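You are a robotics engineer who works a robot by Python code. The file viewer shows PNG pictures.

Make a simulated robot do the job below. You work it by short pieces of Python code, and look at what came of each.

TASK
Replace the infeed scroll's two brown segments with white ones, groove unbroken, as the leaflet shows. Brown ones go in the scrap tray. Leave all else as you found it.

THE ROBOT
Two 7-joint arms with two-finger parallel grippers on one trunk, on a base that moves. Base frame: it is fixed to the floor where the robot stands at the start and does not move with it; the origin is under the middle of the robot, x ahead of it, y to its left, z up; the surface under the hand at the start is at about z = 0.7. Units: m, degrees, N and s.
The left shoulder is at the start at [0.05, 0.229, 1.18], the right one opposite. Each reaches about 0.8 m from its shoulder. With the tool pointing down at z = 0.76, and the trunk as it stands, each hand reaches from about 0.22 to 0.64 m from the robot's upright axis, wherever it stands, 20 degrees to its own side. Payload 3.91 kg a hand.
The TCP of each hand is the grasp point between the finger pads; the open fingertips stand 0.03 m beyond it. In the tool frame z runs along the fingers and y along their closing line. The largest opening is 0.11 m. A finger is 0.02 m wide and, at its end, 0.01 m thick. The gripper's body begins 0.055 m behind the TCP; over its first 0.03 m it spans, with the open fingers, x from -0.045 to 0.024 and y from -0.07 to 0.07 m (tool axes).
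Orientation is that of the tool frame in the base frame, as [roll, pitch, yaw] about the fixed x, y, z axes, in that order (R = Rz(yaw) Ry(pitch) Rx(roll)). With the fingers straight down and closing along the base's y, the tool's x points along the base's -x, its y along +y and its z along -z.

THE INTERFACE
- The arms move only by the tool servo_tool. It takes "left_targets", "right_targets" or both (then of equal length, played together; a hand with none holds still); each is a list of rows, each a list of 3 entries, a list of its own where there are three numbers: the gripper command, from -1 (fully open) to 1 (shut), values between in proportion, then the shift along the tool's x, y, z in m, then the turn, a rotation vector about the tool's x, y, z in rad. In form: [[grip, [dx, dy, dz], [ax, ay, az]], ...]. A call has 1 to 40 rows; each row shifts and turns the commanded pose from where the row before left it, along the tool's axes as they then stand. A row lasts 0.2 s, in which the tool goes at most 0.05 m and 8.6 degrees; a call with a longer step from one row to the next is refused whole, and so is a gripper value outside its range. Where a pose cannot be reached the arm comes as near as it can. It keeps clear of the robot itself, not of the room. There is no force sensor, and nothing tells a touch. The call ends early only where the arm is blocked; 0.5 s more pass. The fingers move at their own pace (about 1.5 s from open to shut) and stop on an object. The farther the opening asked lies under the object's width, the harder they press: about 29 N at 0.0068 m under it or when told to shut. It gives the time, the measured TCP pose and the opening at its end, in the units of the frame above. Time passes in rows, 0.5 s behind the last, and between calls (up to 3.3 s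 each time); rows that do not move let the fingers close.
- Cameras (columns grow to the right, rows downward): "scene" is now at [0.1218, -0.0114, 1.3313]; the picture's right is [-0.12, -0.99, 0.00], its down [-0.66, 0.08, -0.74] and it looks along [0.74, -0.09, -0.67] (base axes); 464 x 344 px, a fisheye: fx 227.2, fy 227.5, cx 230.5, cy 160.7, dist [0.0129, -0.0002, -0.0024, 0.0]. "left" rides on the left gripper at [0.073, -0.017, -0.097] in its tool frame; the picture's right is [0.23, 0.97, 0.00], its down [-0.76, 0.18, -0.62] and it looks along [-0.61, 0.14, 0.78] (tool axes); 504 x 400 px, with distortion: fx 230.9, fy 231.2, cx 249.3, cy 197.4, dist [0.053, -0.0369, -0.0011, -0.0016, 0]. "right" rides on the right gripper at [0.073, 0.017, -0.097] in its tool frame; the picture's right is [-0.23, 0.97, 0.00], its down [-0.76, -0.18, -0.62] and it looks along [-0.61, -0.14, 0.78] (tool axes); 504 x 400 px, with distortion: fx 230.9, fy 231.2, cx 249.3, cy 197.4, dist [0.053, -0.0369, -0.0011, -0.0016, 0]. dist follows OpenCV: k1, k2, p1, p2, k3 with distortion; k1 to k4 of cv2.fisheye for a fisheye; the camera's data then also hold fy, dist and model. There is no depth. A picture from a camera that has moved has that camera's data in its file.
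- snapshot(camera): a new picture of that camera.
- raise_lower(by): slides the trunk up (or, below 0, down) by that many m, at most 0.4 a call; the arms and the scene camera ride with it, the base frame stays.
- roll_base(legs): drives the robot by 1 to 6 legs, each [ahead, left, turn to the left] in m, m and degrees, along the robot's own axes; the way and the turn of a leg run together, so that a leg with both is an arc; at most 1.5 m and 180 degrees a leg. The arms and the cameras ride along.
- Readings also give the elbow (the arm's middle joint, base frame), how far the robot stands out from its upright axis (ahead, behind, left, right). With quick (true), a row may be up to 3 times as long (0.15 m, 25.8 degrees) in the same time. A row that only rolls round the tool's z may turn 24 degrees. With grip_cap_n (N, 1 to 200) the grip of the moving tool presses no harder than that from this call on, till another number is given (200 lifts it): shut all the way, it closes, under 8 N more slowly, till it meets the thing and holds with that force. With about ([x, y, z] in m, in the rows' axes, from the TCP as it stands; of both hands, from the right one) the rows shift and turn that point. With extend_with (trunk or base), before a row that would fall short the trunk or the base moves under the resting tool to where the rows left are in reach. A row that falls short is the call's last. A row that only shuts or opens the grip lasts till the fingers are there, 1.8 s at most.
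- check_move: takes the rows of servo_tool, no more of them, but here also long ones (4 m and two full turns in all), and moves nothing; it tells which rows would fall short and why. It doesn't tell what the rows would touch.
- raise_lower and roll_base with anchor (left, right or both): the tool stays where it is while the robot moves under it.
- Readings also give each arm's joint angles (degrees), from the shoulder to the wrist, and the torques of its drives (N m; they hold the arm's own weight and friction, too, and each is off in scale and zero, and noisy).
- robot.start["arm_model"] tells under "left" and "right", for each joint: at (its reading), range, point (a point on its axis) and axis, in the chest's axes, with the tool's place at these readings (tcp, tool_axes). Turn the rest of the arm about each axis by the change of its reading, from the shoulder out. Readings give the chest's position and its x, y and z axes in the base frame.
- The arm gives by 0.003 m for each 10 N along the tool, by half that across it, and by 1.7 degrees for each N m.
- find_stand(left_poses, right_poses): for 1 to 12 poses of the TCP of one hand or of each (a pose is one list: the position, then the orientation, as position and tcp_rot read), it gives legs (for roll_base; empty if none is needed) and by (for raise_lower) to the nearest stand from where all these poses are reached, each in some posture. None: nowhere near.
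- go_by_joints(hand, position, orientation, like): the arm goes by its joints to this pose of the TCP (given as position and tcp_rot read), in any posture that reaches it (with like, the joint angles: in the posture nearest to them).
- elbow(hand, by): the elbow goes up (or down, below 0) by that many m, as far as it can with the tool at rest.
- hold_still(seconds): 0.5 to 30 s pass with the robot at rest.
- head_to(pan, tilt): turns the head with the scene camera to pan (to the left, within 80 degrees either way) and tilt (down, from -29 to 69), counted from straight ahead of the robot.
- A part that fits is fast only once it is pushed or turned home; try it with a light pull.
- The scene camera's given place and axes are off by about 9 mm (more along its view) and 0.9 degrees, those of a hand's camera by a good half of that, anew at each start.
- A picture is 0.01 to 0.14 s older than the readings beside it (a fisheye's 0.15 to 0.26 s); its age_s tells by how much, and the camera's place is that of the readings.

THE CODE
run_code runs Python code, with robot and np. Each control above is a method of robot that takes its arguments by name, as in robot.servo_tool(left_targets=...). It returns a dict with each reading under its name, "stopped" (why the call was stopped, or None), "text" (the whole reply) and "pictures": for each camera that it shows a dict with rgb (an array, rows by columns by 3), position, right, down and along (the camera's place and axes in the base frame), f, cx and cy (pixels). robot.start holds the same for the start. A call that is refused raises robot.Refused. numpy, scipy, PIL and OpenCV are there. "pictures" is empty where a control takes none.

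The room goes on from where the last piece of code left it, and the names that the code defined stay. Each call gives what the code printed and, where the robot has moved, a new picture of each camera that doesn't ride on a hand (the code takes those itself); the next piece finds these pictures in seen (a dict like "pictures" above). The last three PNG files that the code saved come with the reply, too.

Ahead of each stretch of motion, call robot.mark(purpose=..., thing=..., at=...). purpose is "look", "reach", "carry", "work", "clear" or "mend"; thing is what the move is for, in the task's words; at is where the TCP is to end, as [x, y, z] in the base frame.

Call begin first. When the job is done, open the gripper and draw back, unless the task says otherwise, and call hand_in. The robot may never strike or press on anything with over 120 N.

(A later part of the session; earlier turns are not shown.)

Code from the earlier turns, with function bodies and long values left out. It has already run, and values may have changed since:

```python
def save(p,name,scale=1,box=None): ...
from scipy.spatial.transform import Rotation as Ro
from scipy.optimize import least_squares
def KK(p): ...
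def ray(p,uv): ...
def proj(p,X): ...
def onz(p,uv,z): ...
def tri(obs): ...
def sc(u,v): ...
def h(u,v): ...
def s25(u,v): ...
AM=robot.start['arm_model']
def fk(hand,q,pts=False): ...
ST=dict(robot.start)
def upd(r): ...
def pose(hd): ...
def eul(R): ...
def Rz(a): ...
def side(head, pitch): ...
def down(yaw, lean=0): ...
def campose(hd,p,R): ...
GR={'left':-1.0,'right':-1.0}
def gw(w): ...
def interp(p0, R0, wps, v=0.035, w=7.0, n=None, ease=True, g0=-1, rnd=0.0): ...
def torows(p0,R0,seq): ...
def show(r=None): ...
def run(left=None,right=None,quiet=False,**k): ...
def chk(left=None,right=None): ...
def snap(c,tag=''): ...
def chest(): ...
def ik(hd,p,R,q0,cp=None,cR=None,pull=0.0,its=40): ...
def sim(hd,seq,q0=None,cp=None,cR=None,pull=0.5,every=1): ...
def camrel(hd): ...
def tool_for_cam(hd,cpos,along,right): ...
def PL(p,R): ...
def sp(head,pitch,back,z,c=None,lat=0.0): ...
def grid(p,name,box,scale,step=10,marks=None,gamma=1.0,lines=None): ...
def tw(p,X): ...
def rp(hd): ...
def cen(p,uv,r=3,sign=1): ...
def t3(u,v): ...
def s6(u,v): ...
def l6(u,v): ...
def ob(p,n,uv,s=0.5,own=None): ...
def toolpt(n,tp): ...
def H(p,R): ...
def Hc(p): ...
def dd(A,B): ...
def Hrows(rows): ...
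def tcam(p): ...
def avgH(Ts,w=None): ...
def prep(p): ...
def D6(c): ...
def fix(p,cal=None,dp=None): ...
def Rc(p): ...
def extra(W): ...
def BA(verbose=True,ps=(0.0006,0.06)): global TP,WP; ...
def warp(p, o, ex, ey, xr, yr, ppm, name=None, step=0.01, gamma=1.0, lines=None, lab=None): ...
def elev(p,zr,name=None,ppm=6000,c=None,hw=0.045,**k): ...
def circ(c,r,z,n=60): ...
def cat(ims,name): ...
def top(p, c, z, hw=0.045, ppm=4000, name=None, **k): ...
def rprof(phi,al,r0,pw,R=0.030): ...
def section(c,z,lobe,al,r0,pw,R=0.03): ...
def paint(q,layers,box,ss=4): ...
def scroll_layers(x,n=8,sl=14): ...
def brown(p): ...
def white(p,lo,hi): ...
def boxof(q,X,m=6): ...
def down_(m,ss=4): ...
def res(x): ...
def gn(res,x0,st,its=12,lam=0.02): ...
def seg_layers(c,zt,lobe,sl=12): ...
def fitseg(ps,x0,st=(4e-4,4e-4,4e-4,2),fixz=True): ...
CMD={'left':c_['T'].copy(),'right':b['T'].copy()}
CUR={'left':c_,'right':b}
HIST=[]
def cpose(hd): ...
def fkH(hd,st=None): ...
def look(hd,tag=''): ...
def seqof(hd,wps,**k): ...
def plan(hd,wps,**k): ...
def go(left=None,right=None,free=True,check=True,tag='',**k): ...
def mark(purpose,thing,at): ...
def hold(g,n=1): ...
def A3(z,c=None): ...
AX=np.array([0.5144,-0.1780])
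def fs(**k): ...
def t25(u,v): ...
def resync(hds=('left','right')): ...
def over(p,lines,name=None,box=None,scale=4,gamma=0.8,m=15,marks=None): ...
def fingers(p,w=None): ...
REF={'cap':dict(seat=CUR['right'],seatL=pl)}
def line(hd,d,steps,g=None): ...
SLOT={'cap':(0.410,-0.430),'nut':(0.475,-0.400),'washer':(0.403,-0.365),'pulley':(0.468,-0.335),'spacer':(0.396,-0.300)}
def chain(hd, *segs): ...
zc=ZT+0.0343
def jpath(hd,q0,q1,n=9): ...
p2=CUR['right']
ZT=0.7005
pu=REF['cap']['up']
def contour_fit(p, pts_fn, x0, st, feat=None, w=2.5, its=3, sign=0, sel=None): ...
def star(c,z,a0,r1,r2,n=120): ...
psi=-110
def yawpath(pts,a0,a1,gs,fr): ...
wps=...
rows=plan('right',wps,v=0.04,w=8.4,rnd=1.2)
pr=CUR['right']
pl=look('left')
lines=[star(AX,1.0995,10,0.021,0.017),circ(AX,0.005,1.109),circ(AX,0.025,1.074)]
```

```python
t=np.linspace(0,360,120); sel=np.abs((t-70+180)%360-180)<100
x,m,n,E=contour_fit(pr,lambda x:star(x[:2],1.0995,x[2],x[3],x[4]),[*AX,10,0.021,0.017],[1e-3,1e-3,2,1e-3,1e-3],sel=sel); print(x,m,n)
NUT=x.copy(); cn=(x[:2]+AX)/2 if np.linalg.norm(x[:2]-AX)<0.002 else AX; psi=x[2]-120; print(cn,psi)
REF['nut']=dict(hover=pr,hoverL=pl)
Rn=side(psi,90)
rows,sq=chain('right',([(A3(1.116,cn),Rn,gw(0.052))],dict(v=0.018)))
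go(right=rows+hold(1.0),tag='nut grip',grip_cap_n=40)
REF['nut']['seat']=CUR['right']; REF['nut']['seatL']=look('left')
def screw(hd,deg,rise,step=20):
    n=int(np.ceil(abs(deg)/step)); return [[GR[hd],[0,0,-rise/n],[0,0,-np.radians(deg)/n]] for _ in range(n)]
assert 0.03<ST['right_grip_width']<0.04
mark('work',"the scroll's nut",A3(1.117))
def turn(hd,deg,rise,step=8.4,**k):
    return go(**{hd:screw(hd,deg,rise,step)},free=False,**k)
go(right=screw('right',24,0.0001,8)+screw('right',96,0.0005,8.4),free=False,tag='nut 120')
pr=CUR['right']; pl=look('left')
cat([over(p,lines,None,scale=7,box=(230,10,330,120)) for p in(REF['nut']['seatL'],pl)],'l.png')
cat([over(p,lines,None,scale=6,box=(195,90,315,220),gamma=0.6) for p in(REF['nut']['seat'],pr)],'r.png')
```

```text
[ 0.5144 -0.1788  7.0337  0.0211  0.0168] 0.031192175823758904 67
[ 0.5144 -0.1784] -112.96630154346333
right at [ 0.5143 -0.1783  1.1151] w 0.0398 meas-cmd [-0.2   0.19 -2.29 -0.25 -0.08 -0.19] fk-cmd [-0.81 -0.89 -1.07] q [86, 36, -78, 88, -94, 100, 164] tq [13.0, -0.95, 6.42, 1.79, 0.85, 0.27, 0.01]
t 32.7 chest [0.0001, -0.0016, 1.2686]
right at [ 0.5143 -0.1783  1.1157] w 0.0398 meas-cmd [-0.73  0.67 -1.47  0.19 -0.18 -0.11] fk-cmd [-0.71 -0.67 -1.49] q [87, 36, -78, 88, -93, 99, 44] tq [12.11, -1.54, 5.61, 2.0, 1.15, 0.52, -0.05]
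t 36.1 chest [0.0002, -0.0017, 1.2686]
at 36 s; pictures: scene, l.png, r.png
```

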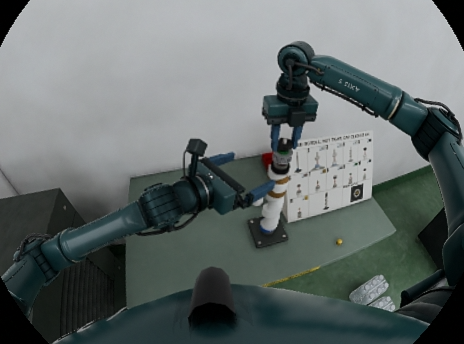

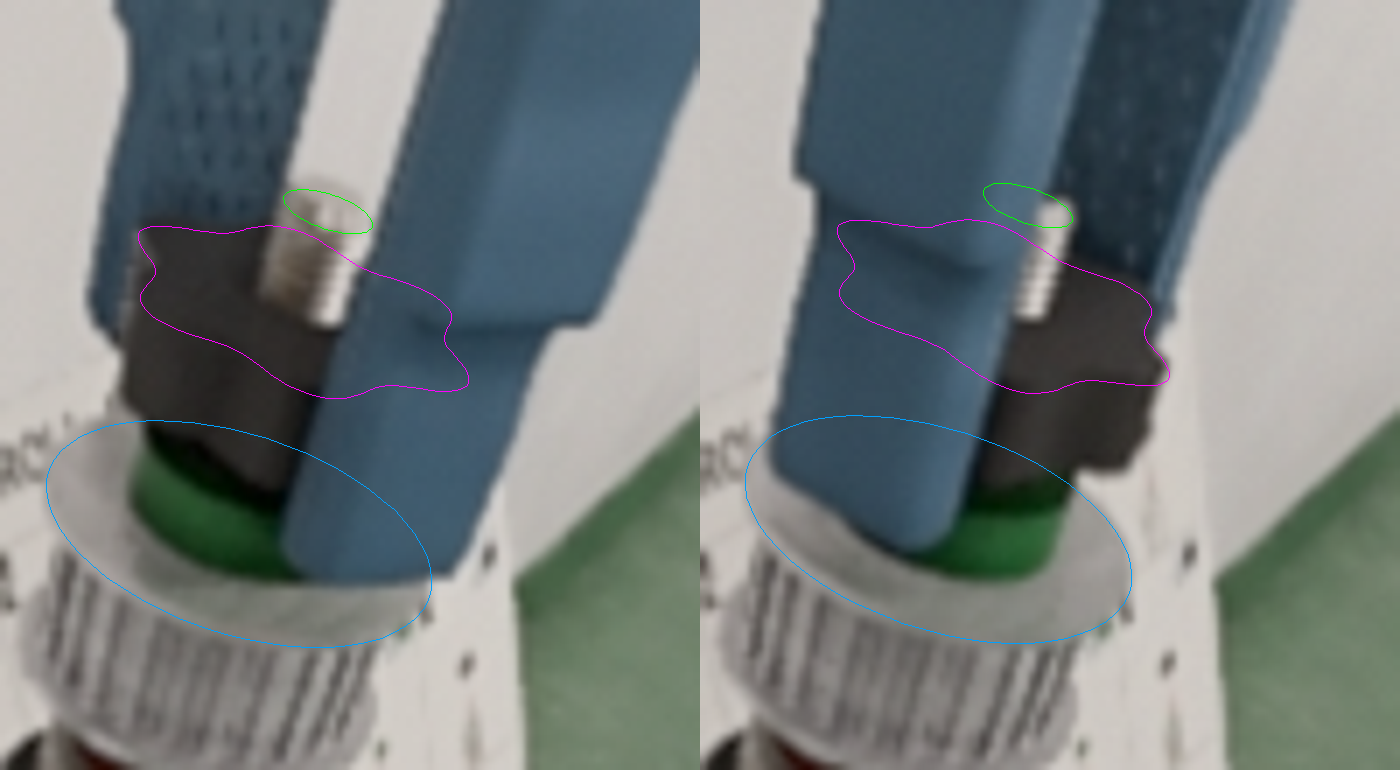

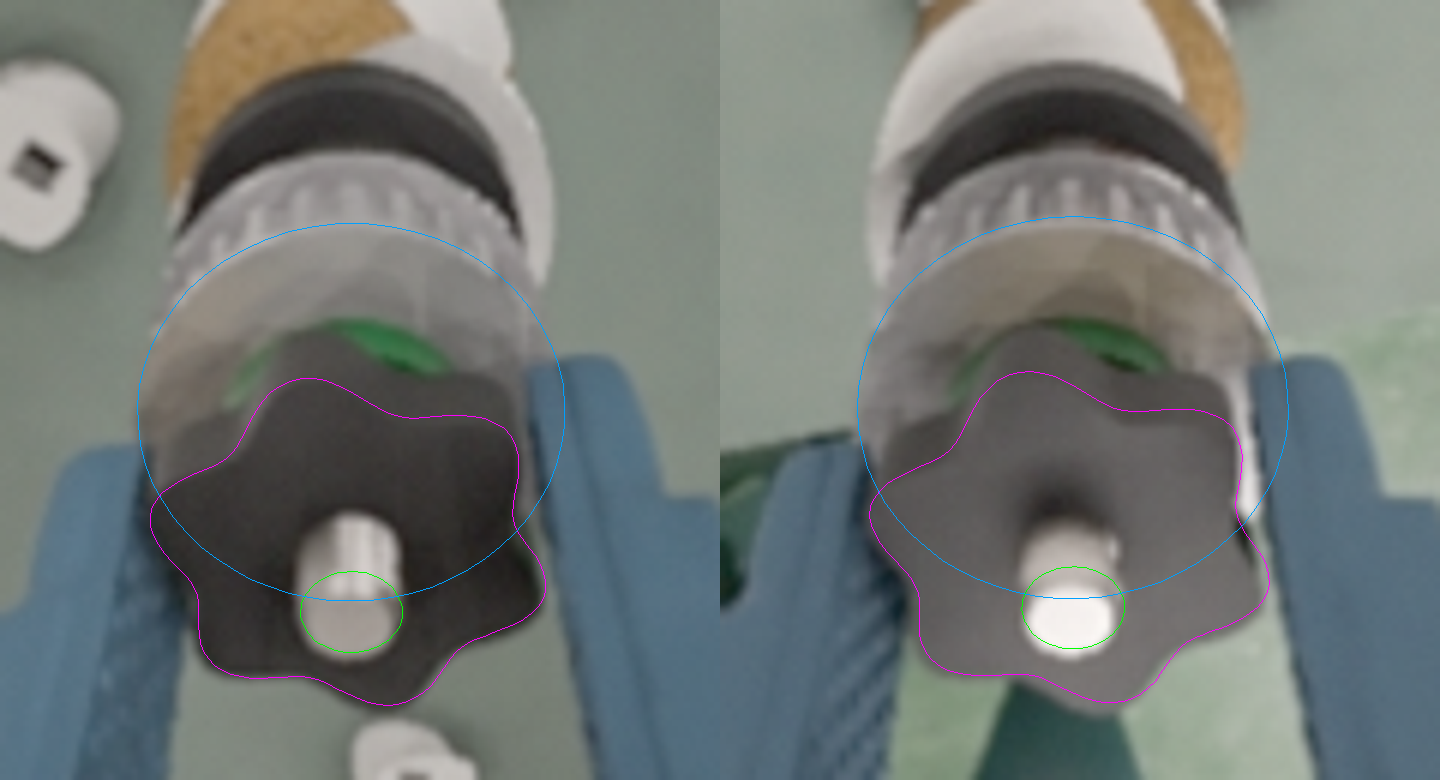

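```python
def jac(hd,q,off=0.02):
    m=AM[hd]; R=np.eye(3); t=np.zeros(3); ax=[];pt=[]
    for i in range(7):
        p=np.array(m['point'][i]); a_=np.array(m['axis'][i]); a_=a_/np.linalg.norm(a_)
        pt.append(R@p+t); ax.append(R@a_)
        Ri=Ro.from_rotvec(a_*np.radians(q[i]-m['at'][i])).as_matrix(); t=t+R@(p-Ri@p); R=R@Ri
    T,RT=fk(hd,q); X=T+RT[:,2]*off; cR=chest()[1]
    return np.array([cR@np.cross(a_,X-p) for a_,p in zip(ax,pt)]),np.array([cR@a_ for a_ in ax])
def force(p,ref,off=0.02):
    # force that the hand puts on the world, from the change of the drive torques
    J,_=jac(p['cam'],p['q'],off); w=np.array([0.4,0.4,0.4,0.6,4,4,0]); d=p['tq']-ref['tq']
    return np.linalg.lstsq(J*w[:,None],d*w,rcond=None)[0].round(1)
print(force(REF['nut']['seat'],REF['nut']['hover']),force(CUR['right'],REF['nut']['hover']))
for p in(REF['nut']['hover'],REF['nut']['seat'],CUR['right']):
    print(p['Tm'][:3,3],p['cmd'][:3,3],p['fk'][:3,3],p['chest'])
```

```text
[-5.   1.8  2.1] [-6.9  1.7  0.6]
[ 0.5159 -0.1775  1.1521] [ 0.5152 -0.1777  1.1521] [ 0.5162 -0.1772  1.1517] [ 0.0008 -0.0004  1.2731]
[ 0.5142 -0.1782  1.1137] [ 0.5143 -0.1783  1.1151] [ 0.5135 -0.1792  1.1141] [ 0.0001 -0.0016  1.2686]
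[ 0.5136 -0.1777  1.1143] [ 0.5143 -0.1783  1.1157] [ 0.5136 -0.179   1.1142] [ 0.0002 -0.0017  1.2686]
at 36 s; pictures: none, as the robot has not moved
```

```python
def rollrows(hd,deg,step=22):
    n=int(np.ceil(abs(deg)/step)); return [[GR[hd],[0,0,0],[0,0,-np.radians(deg)/n]] for _ in range(n)]
def mix(hd,parts):
    # parts: ('r',deg) pure roll, or ('s',deg,world shift)
    T=CMD[hd].copy(); rows=[]
    for pt in parts:
        if pt[0]=='r': rw=rollrows(hd,pt[1])
        else: rw=[[GR[hd],[float(x) for x in T[:3,:3].T@np.array(pt[2],float)],[0,0,-np.radians(pt[1])]]]
        T=T@Hrows(rw); rows+=rw
    return rows
go(right=mix('right',[('s',8,(0.0009,-0.0003,0.001)),('r',186),('s',8,(0,0,0.002))]),free=False,tag='nut 322')
pr=CUR['right']; pl=look('left'); print(force(pr,REF['nut']['hover']))
cat([over(p,lines,None,scale=7,box=(230,10,330,120)) for p in(REF['nut']['seatL'],pl)],'l.png')
cat([over(p,lines,None,scale=6,box=(195,90,315,220),gamma=0.6) for p in(REF['nut']['seat'],pr)],'r.png')
save(HIST[-2],'r0.png',2)
```

```text
right at [ 0.5152 -0.1786  1.1187] w 0.0398 meas-cmd [-0.3   0.02 -3.61  0.02  0.04 -0.26] fk-cmd [-0.22  0.85 -3.87] q [88, 36, -80, 88, -92, 98, -158] tq [14.33, -0.89, 6.87, 1.26, 0.4, 0.06, -0.08]
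t 38.6 chest [0.001, -0.0, 1.2697]
[-2.7  1.2  3.7]
at 39 s; pictures: scene, l.png, r.png, r0.png
```

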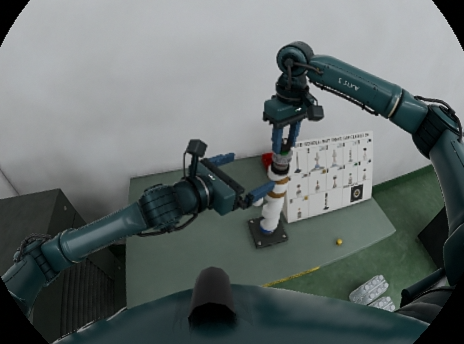

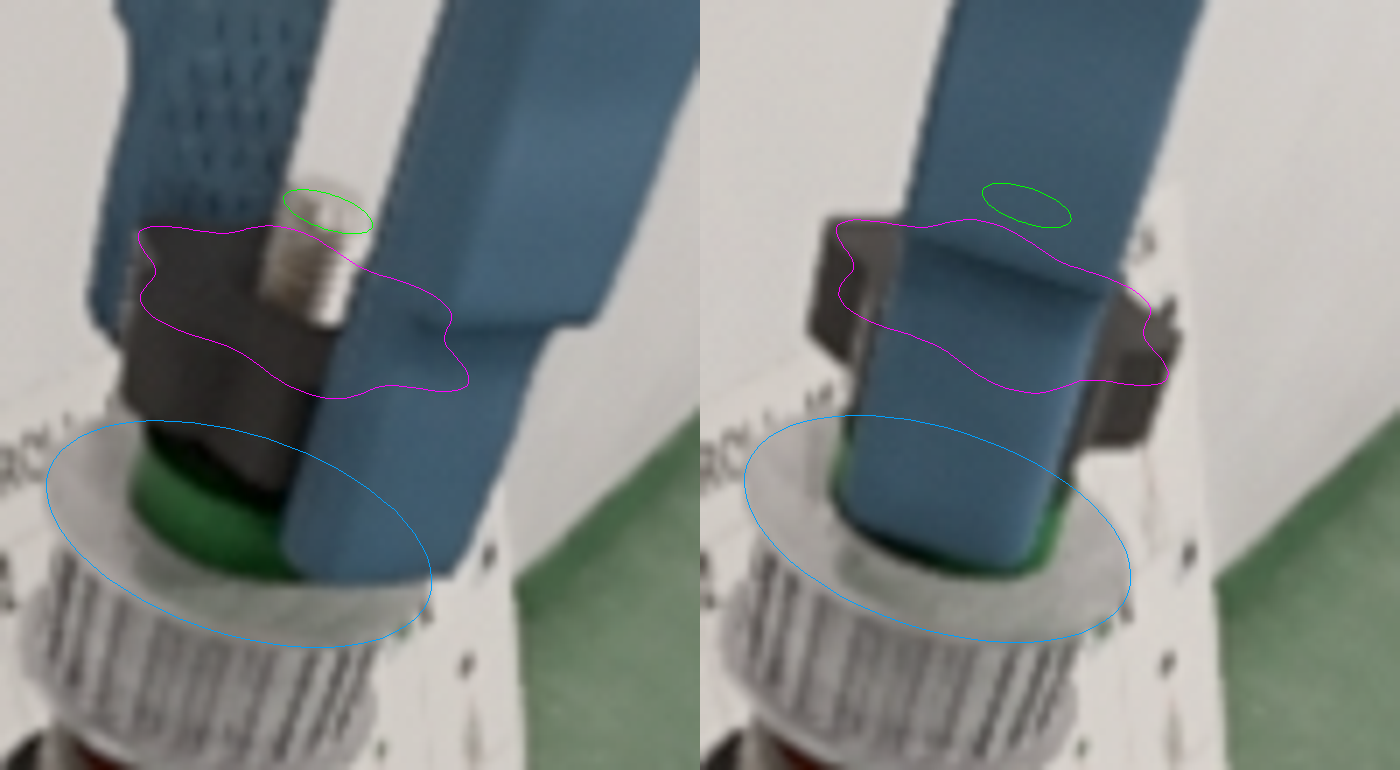

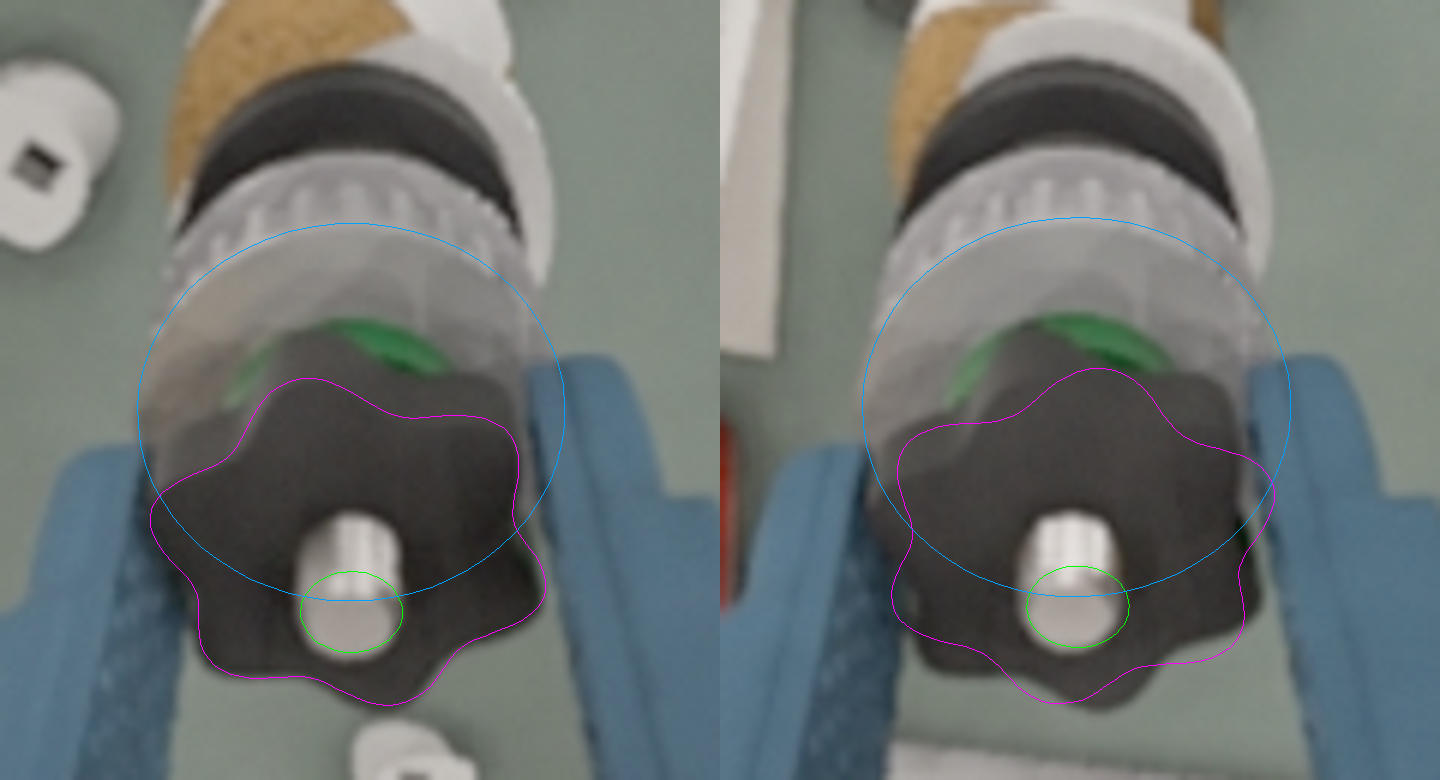

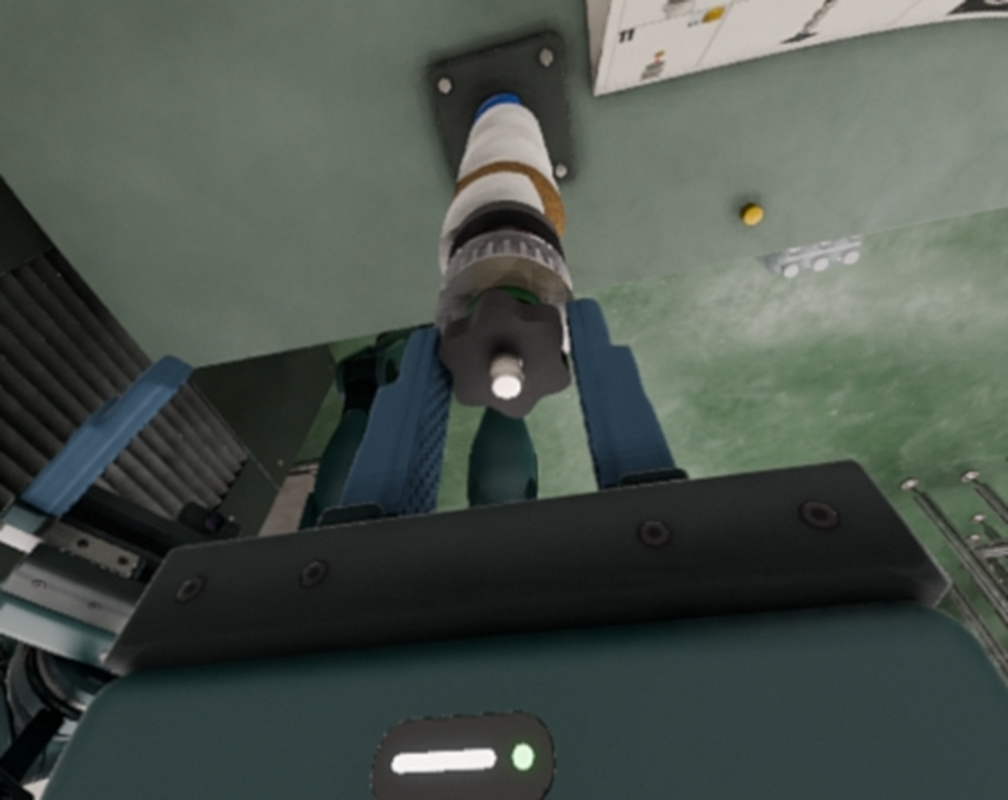

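```python
def stroke(hd,back,fwd,relax,rise,pull,wopen=0.054,corr=(0,0)):
    T=CMD[hd]; R=T[:3,:3]
    rows=[[1.0,[float(x) for x in R.T@np.array([corr[0],corr[1],-relax])],[0,0,0]]]+hold(gw(wopen))
    n=int(np.ceil(abs(back)/23.8)); rows+=[[gw(wopen),[0,0,0],[0,0,-np.radians(back)/n]]]*n+hold(1.0)
    s=np.sign(fwd); rest=fwd-16*s; n=int(np.ceil(abs(rest)/23.8))
    rows+=[[1.0,[0,0,-rise],[0,0,-np.radians(8*s)]]]+[[1.0,[0,0,0],[0,0,-np.radians(rest)/n]]]*n+[[1.0,[0,0,-pull],[0,0,-np.radians(8*s)]]]
    return rows
TURN=322
def nutpics():
    pr=CUR['right']; pl=look('left'); print('force',force(pr,REF['nut']['hover']))
    cat([over(p,lines,None,scale=7,box=(230,10,330,120)) for p in(REF['nut']['seatL'],pl)],'l.png')
    cat([over(p,lines,None,scale=6,box=(195,90,315,220),gamma=0.6) for p in(REF['nut']['seat'],pr)],'r.png')
go(right=stroke('right',-324,324,0.003,0.0012,0.0025,corr=(0.0003,-0.0001)),free=False,tag='nut 646'); TURN+=324
nutpics()
```

```text
right at [ 0.5155 -0.1787  1.1194] w 0.0349 meas-cmd [-1.53  0.28 -2.35 -0.08  0.12  0.12] fk-cmd [-1.13 -0.23 -2.49] q [87, 36, -80, 88, -93, 99, -158] tq [15.21, 0.12, 7.4, 1.39, 0.42, 0.29, -0.08]
t 46.3 chest [0.0013, -0.0005, 1.2737]
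force [-3.4  0.4  5.9]
at 46 s; pictures: scene, l.png, r.png
```

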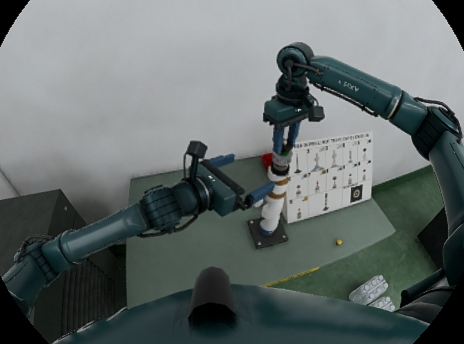

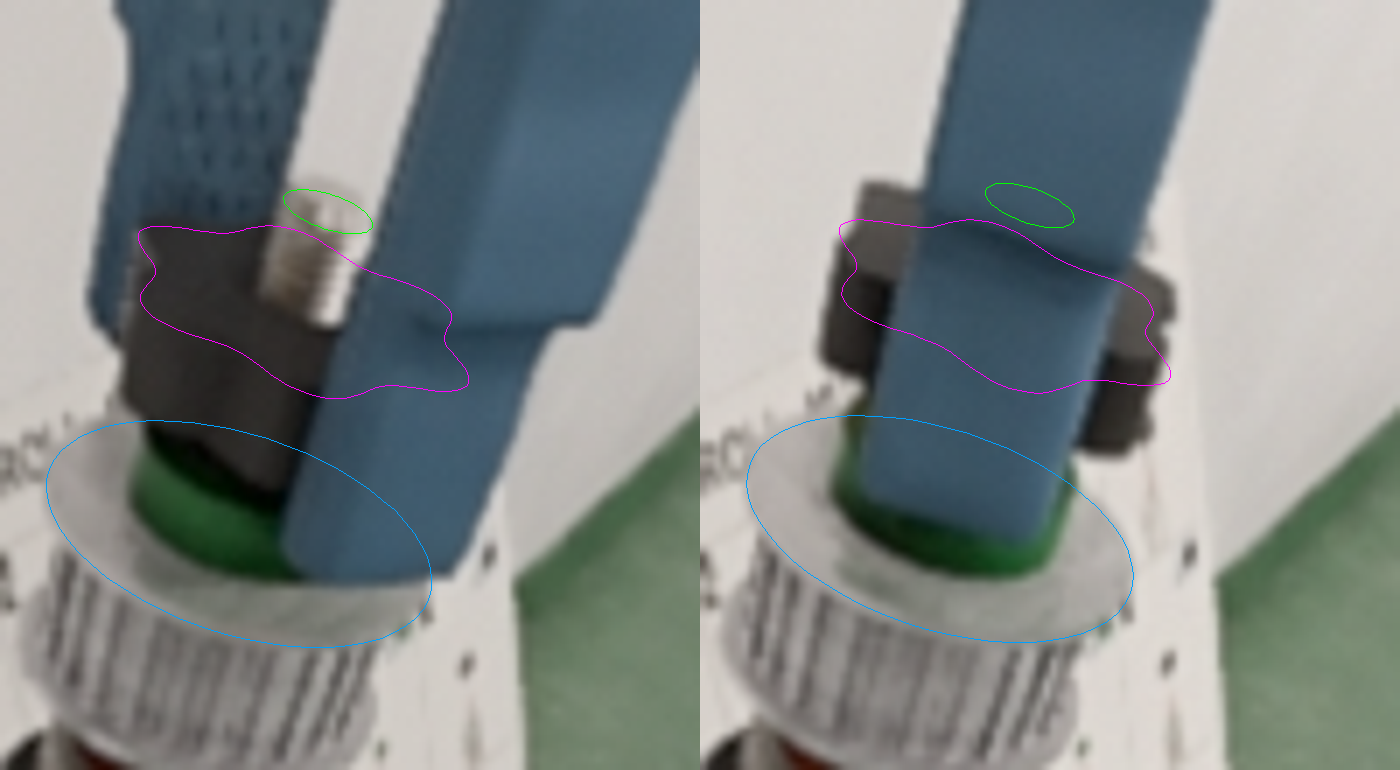

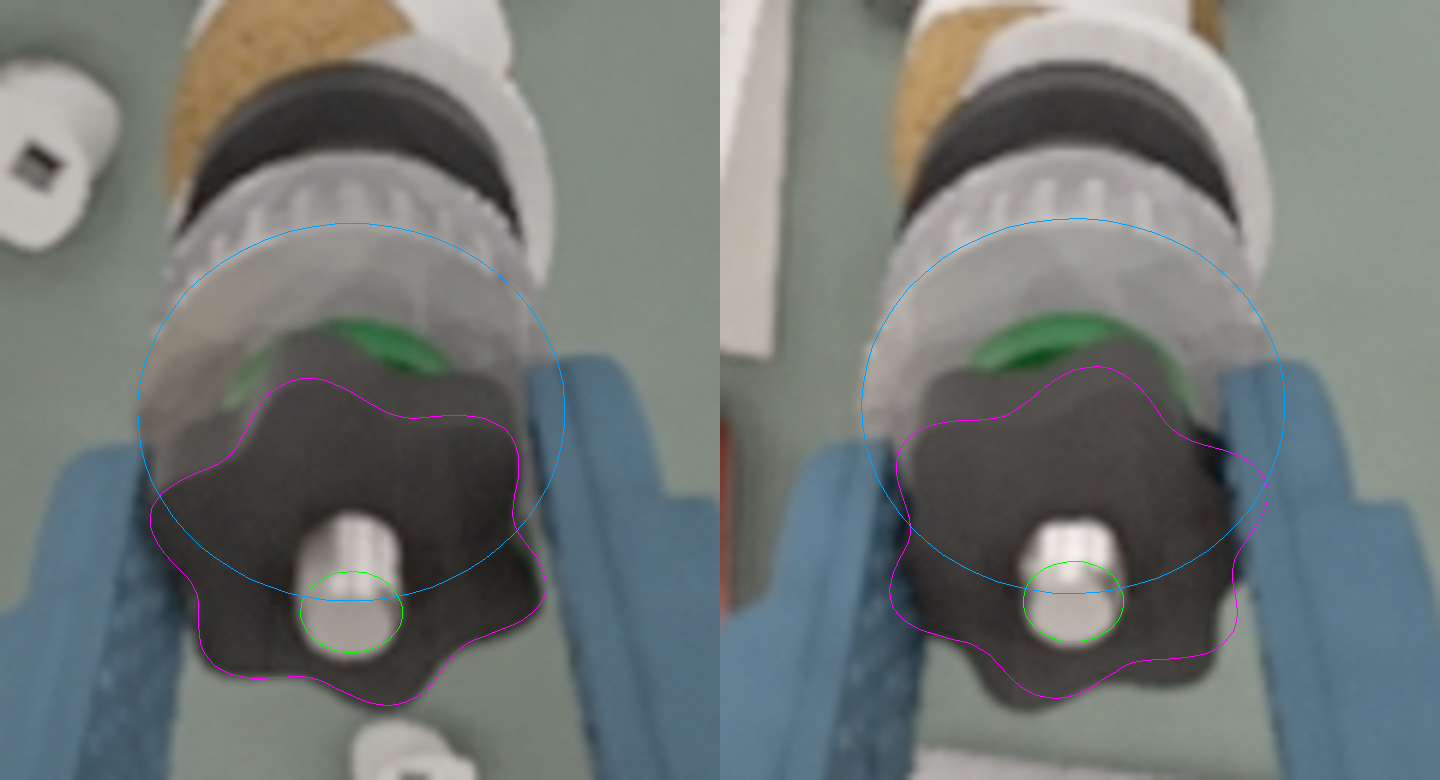

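```python
go(right=stroke('right',-300,300,0.0024,0.0012,0.0024,corr=(0.0002,0)),free=False,tag='nut 946'); TURN+=300
nutpics()
```

```text
right at [ 0.5157 -0.1787  1.1206] w 0.0343 meas-cmd [-1.87  0.56 -3.65 -0.19 -0.11  0.42] fk-cmd [-1.49  0.06 -3.62] q [87, 36, -80, 88, -93, 99, -158] tq [15.27, -1.4, 7.56, 1.05, 0.51, 0.04, -0.08]
t 53.7 chest [0.0011, -0.0007, 1.2737]
force [-3.   1.6  5.8]
at 54 s; pictures: scene, l.png, r.png
```

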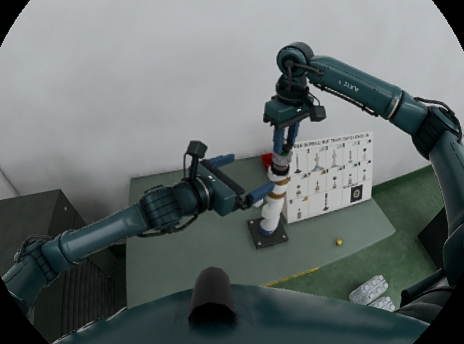

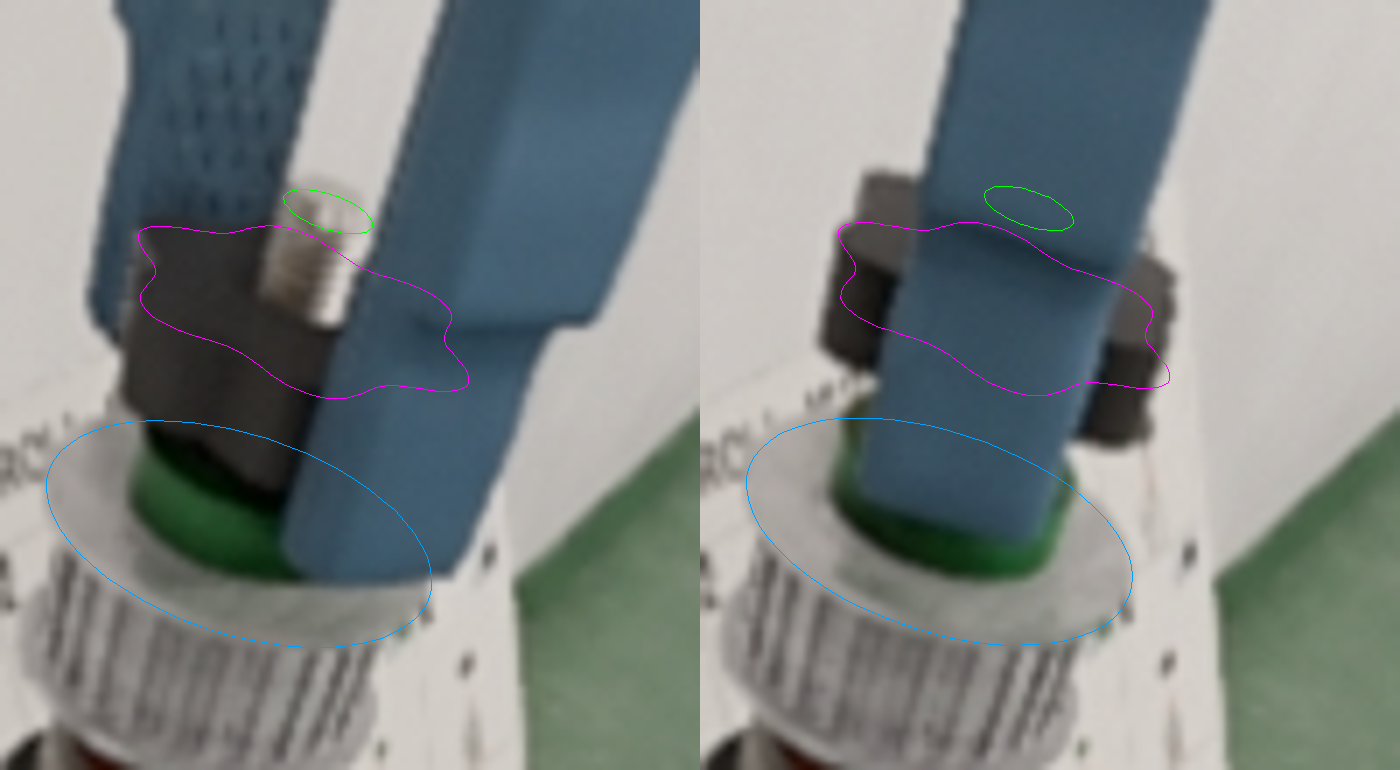

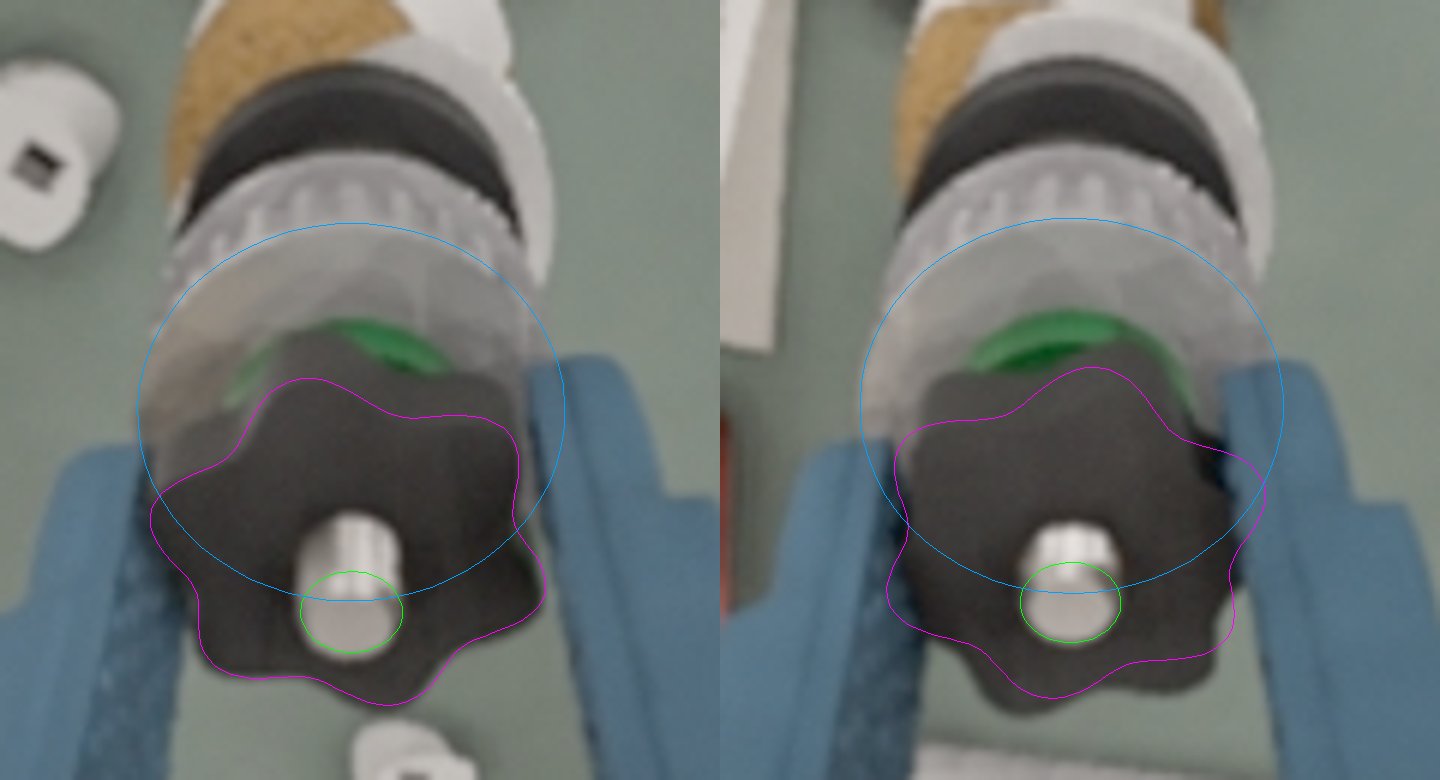

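```python
go(right=stroke('right',-300,300,0.0020,0.0012,0.0024,corr=(0.0,0)),free=False,tag='nut 1246'); TURN+=300
nutpics()
```

```text
right at [ 0.5157 -0.1787  1.1222] w 0.0343 meas-cmd [-0.45  0.78 -2.97 -0.1   0.04  0.05] fk-cmd [-2.06  0.77 -3.16] q [89, 36, -81, 88, -92, 98, -158] tq [14.9, -0.27, 7.59, 0.49, 0.35, 0.41, -0.06]
t 61.0 chest [0.0002, -0.0002, 1.2706]
force [-3.5 -0.3  5.7]
at 61 s; pictures: scene, l.png, r.png
```

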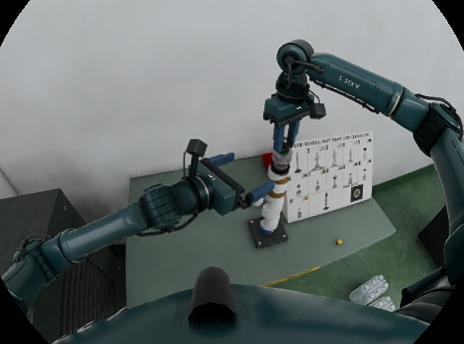

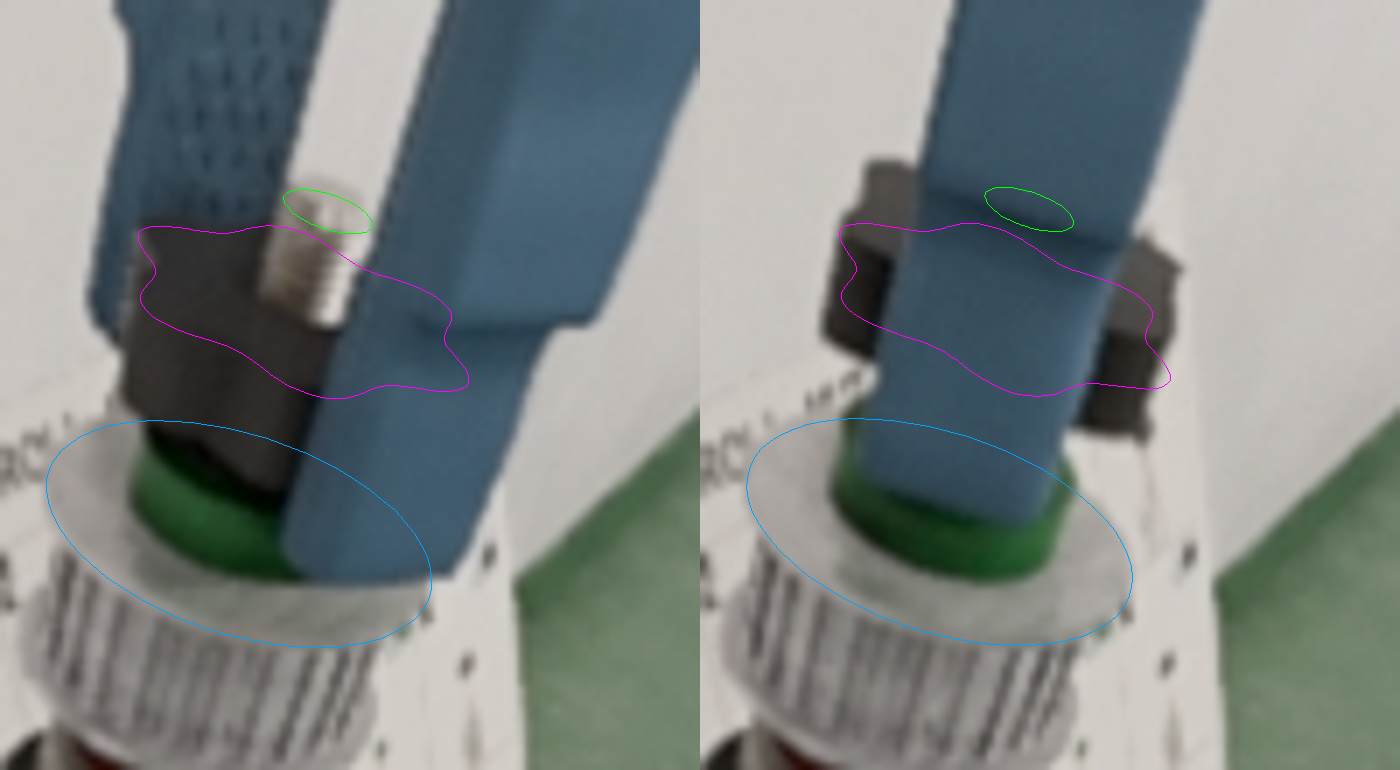

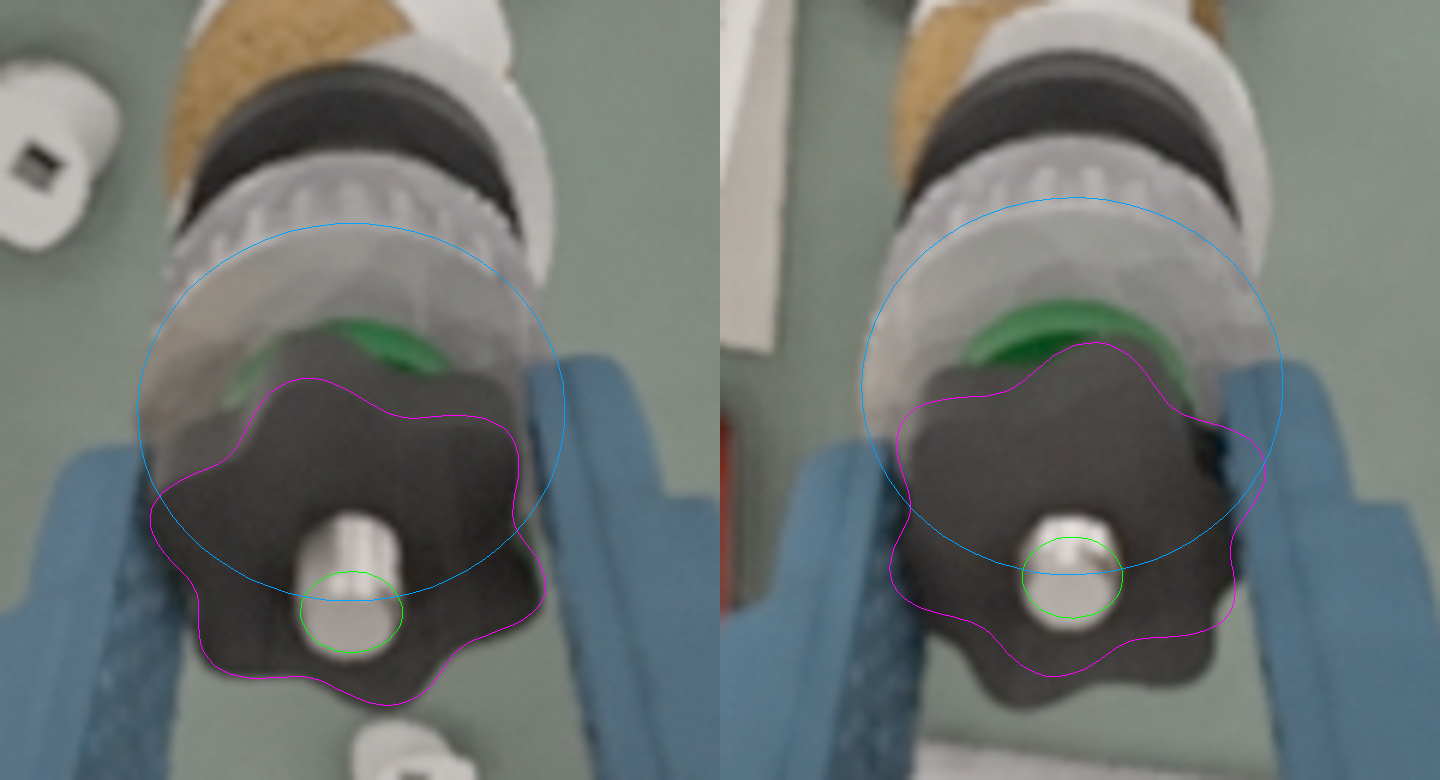

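```python
def held_up():
    p=CUR['right']; f=force(p,REF['nut']['hover']); dz=(dd(p['cmd'],p['Tm'])[2]+dd(p['cmd'],p['fk'])[2])/2; print('  turn',TURN,'force',f,'dz',dz); return f[2]>2.5 and dz<-1.8
for i in range(3):
    go(right=stroke('right',-300,300,0.0024,0.00125,0.0024),free=False,tag='nut'); TURN+=300
    if not held_up(): break
nutpics()
```

```text
right at [ 0.5157 -0.1787  1.1235] w 0.0349 meas-cmd [-0.43  0.32 -2.59  0.26 -0.36  0.56] fk-cmd [ 0.98 -0.05 -3.38] q [89, 36, -81, 88, -91, 98, -158] tq [13.06, -1.2, 6.08, 0.8, 0.75, 0.56, -0.02]
t 68.4 chest [0.0025, -0.0009, 1.2685]
  turn 1546 force [-5.4  0.4  2. ] dz -2.985
force [-5.4  0.4  2. ]
at 68 s; pictures: scene, l.png, r.png
```

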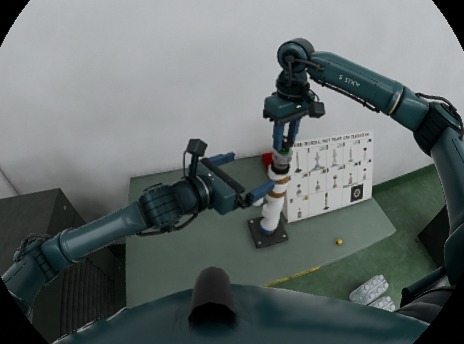

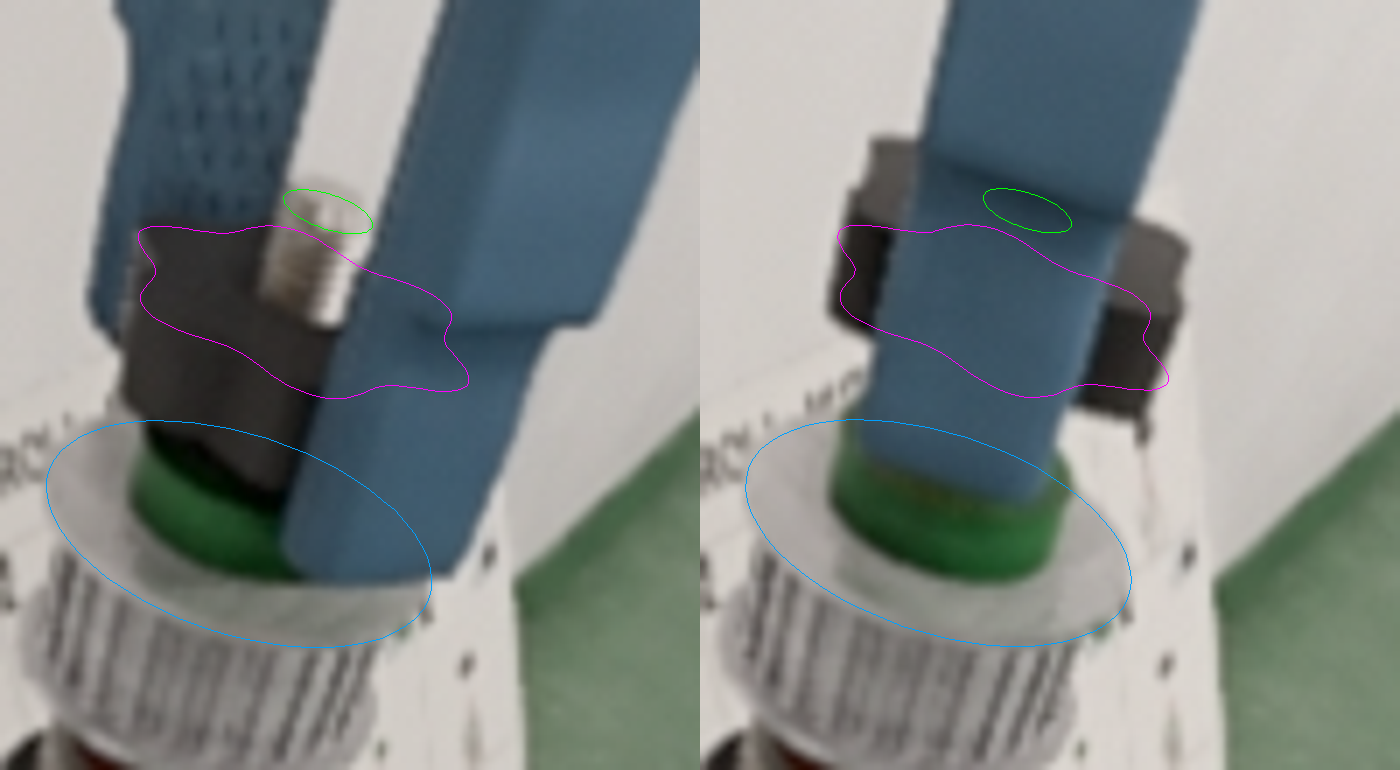

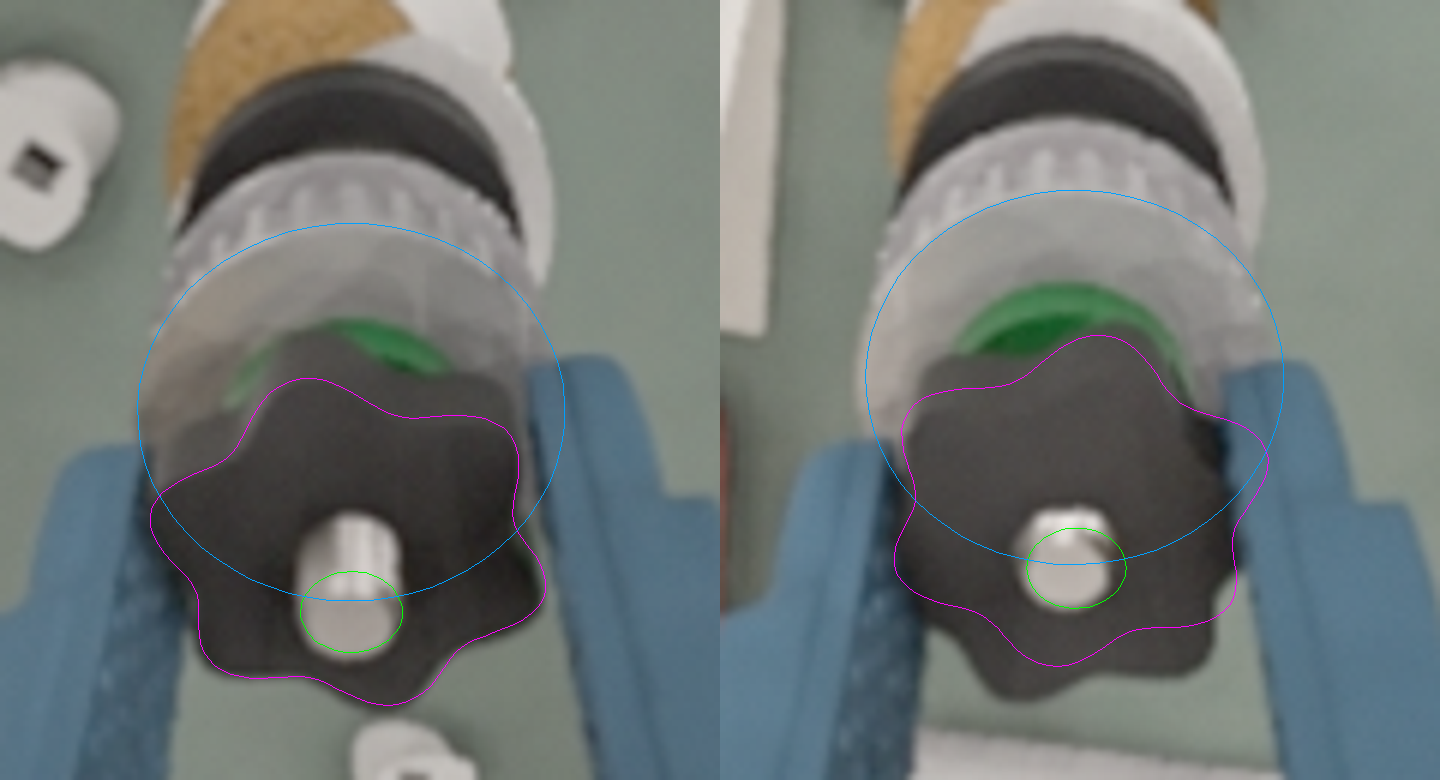

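```python
REF['nut']['loose']=CUR['right'] if CUR['right']['cam']=='right' else None
go(right=line('right',(0.0005,0,0.005),[0.002,0.003]),free=False,tag='nut lift'); held_up()
nutpics()
```

```text
right at [ 0.5162 -0.1787  1.1285] w 0.0349 meas-cmd [-1.55  0.59 -0.96  0.33 -0.34  0.53] fk-cmd [ 0.43 -0.29 -1.94] q [90, 36, -81, 88, -91, 99, -158] tq [13.18, -0.01, 6.01, 1.08, 0.66, 0.6, 0.01]
t 69.0 chest [0.0027, -0.0008, 1.2685]
  turn 1546 force [-5.2 -0.1  2.1] dz -1.45
force [-5.2 -0.1  2.1]
at 69 s; pictures: scene, l.png, r.png
```

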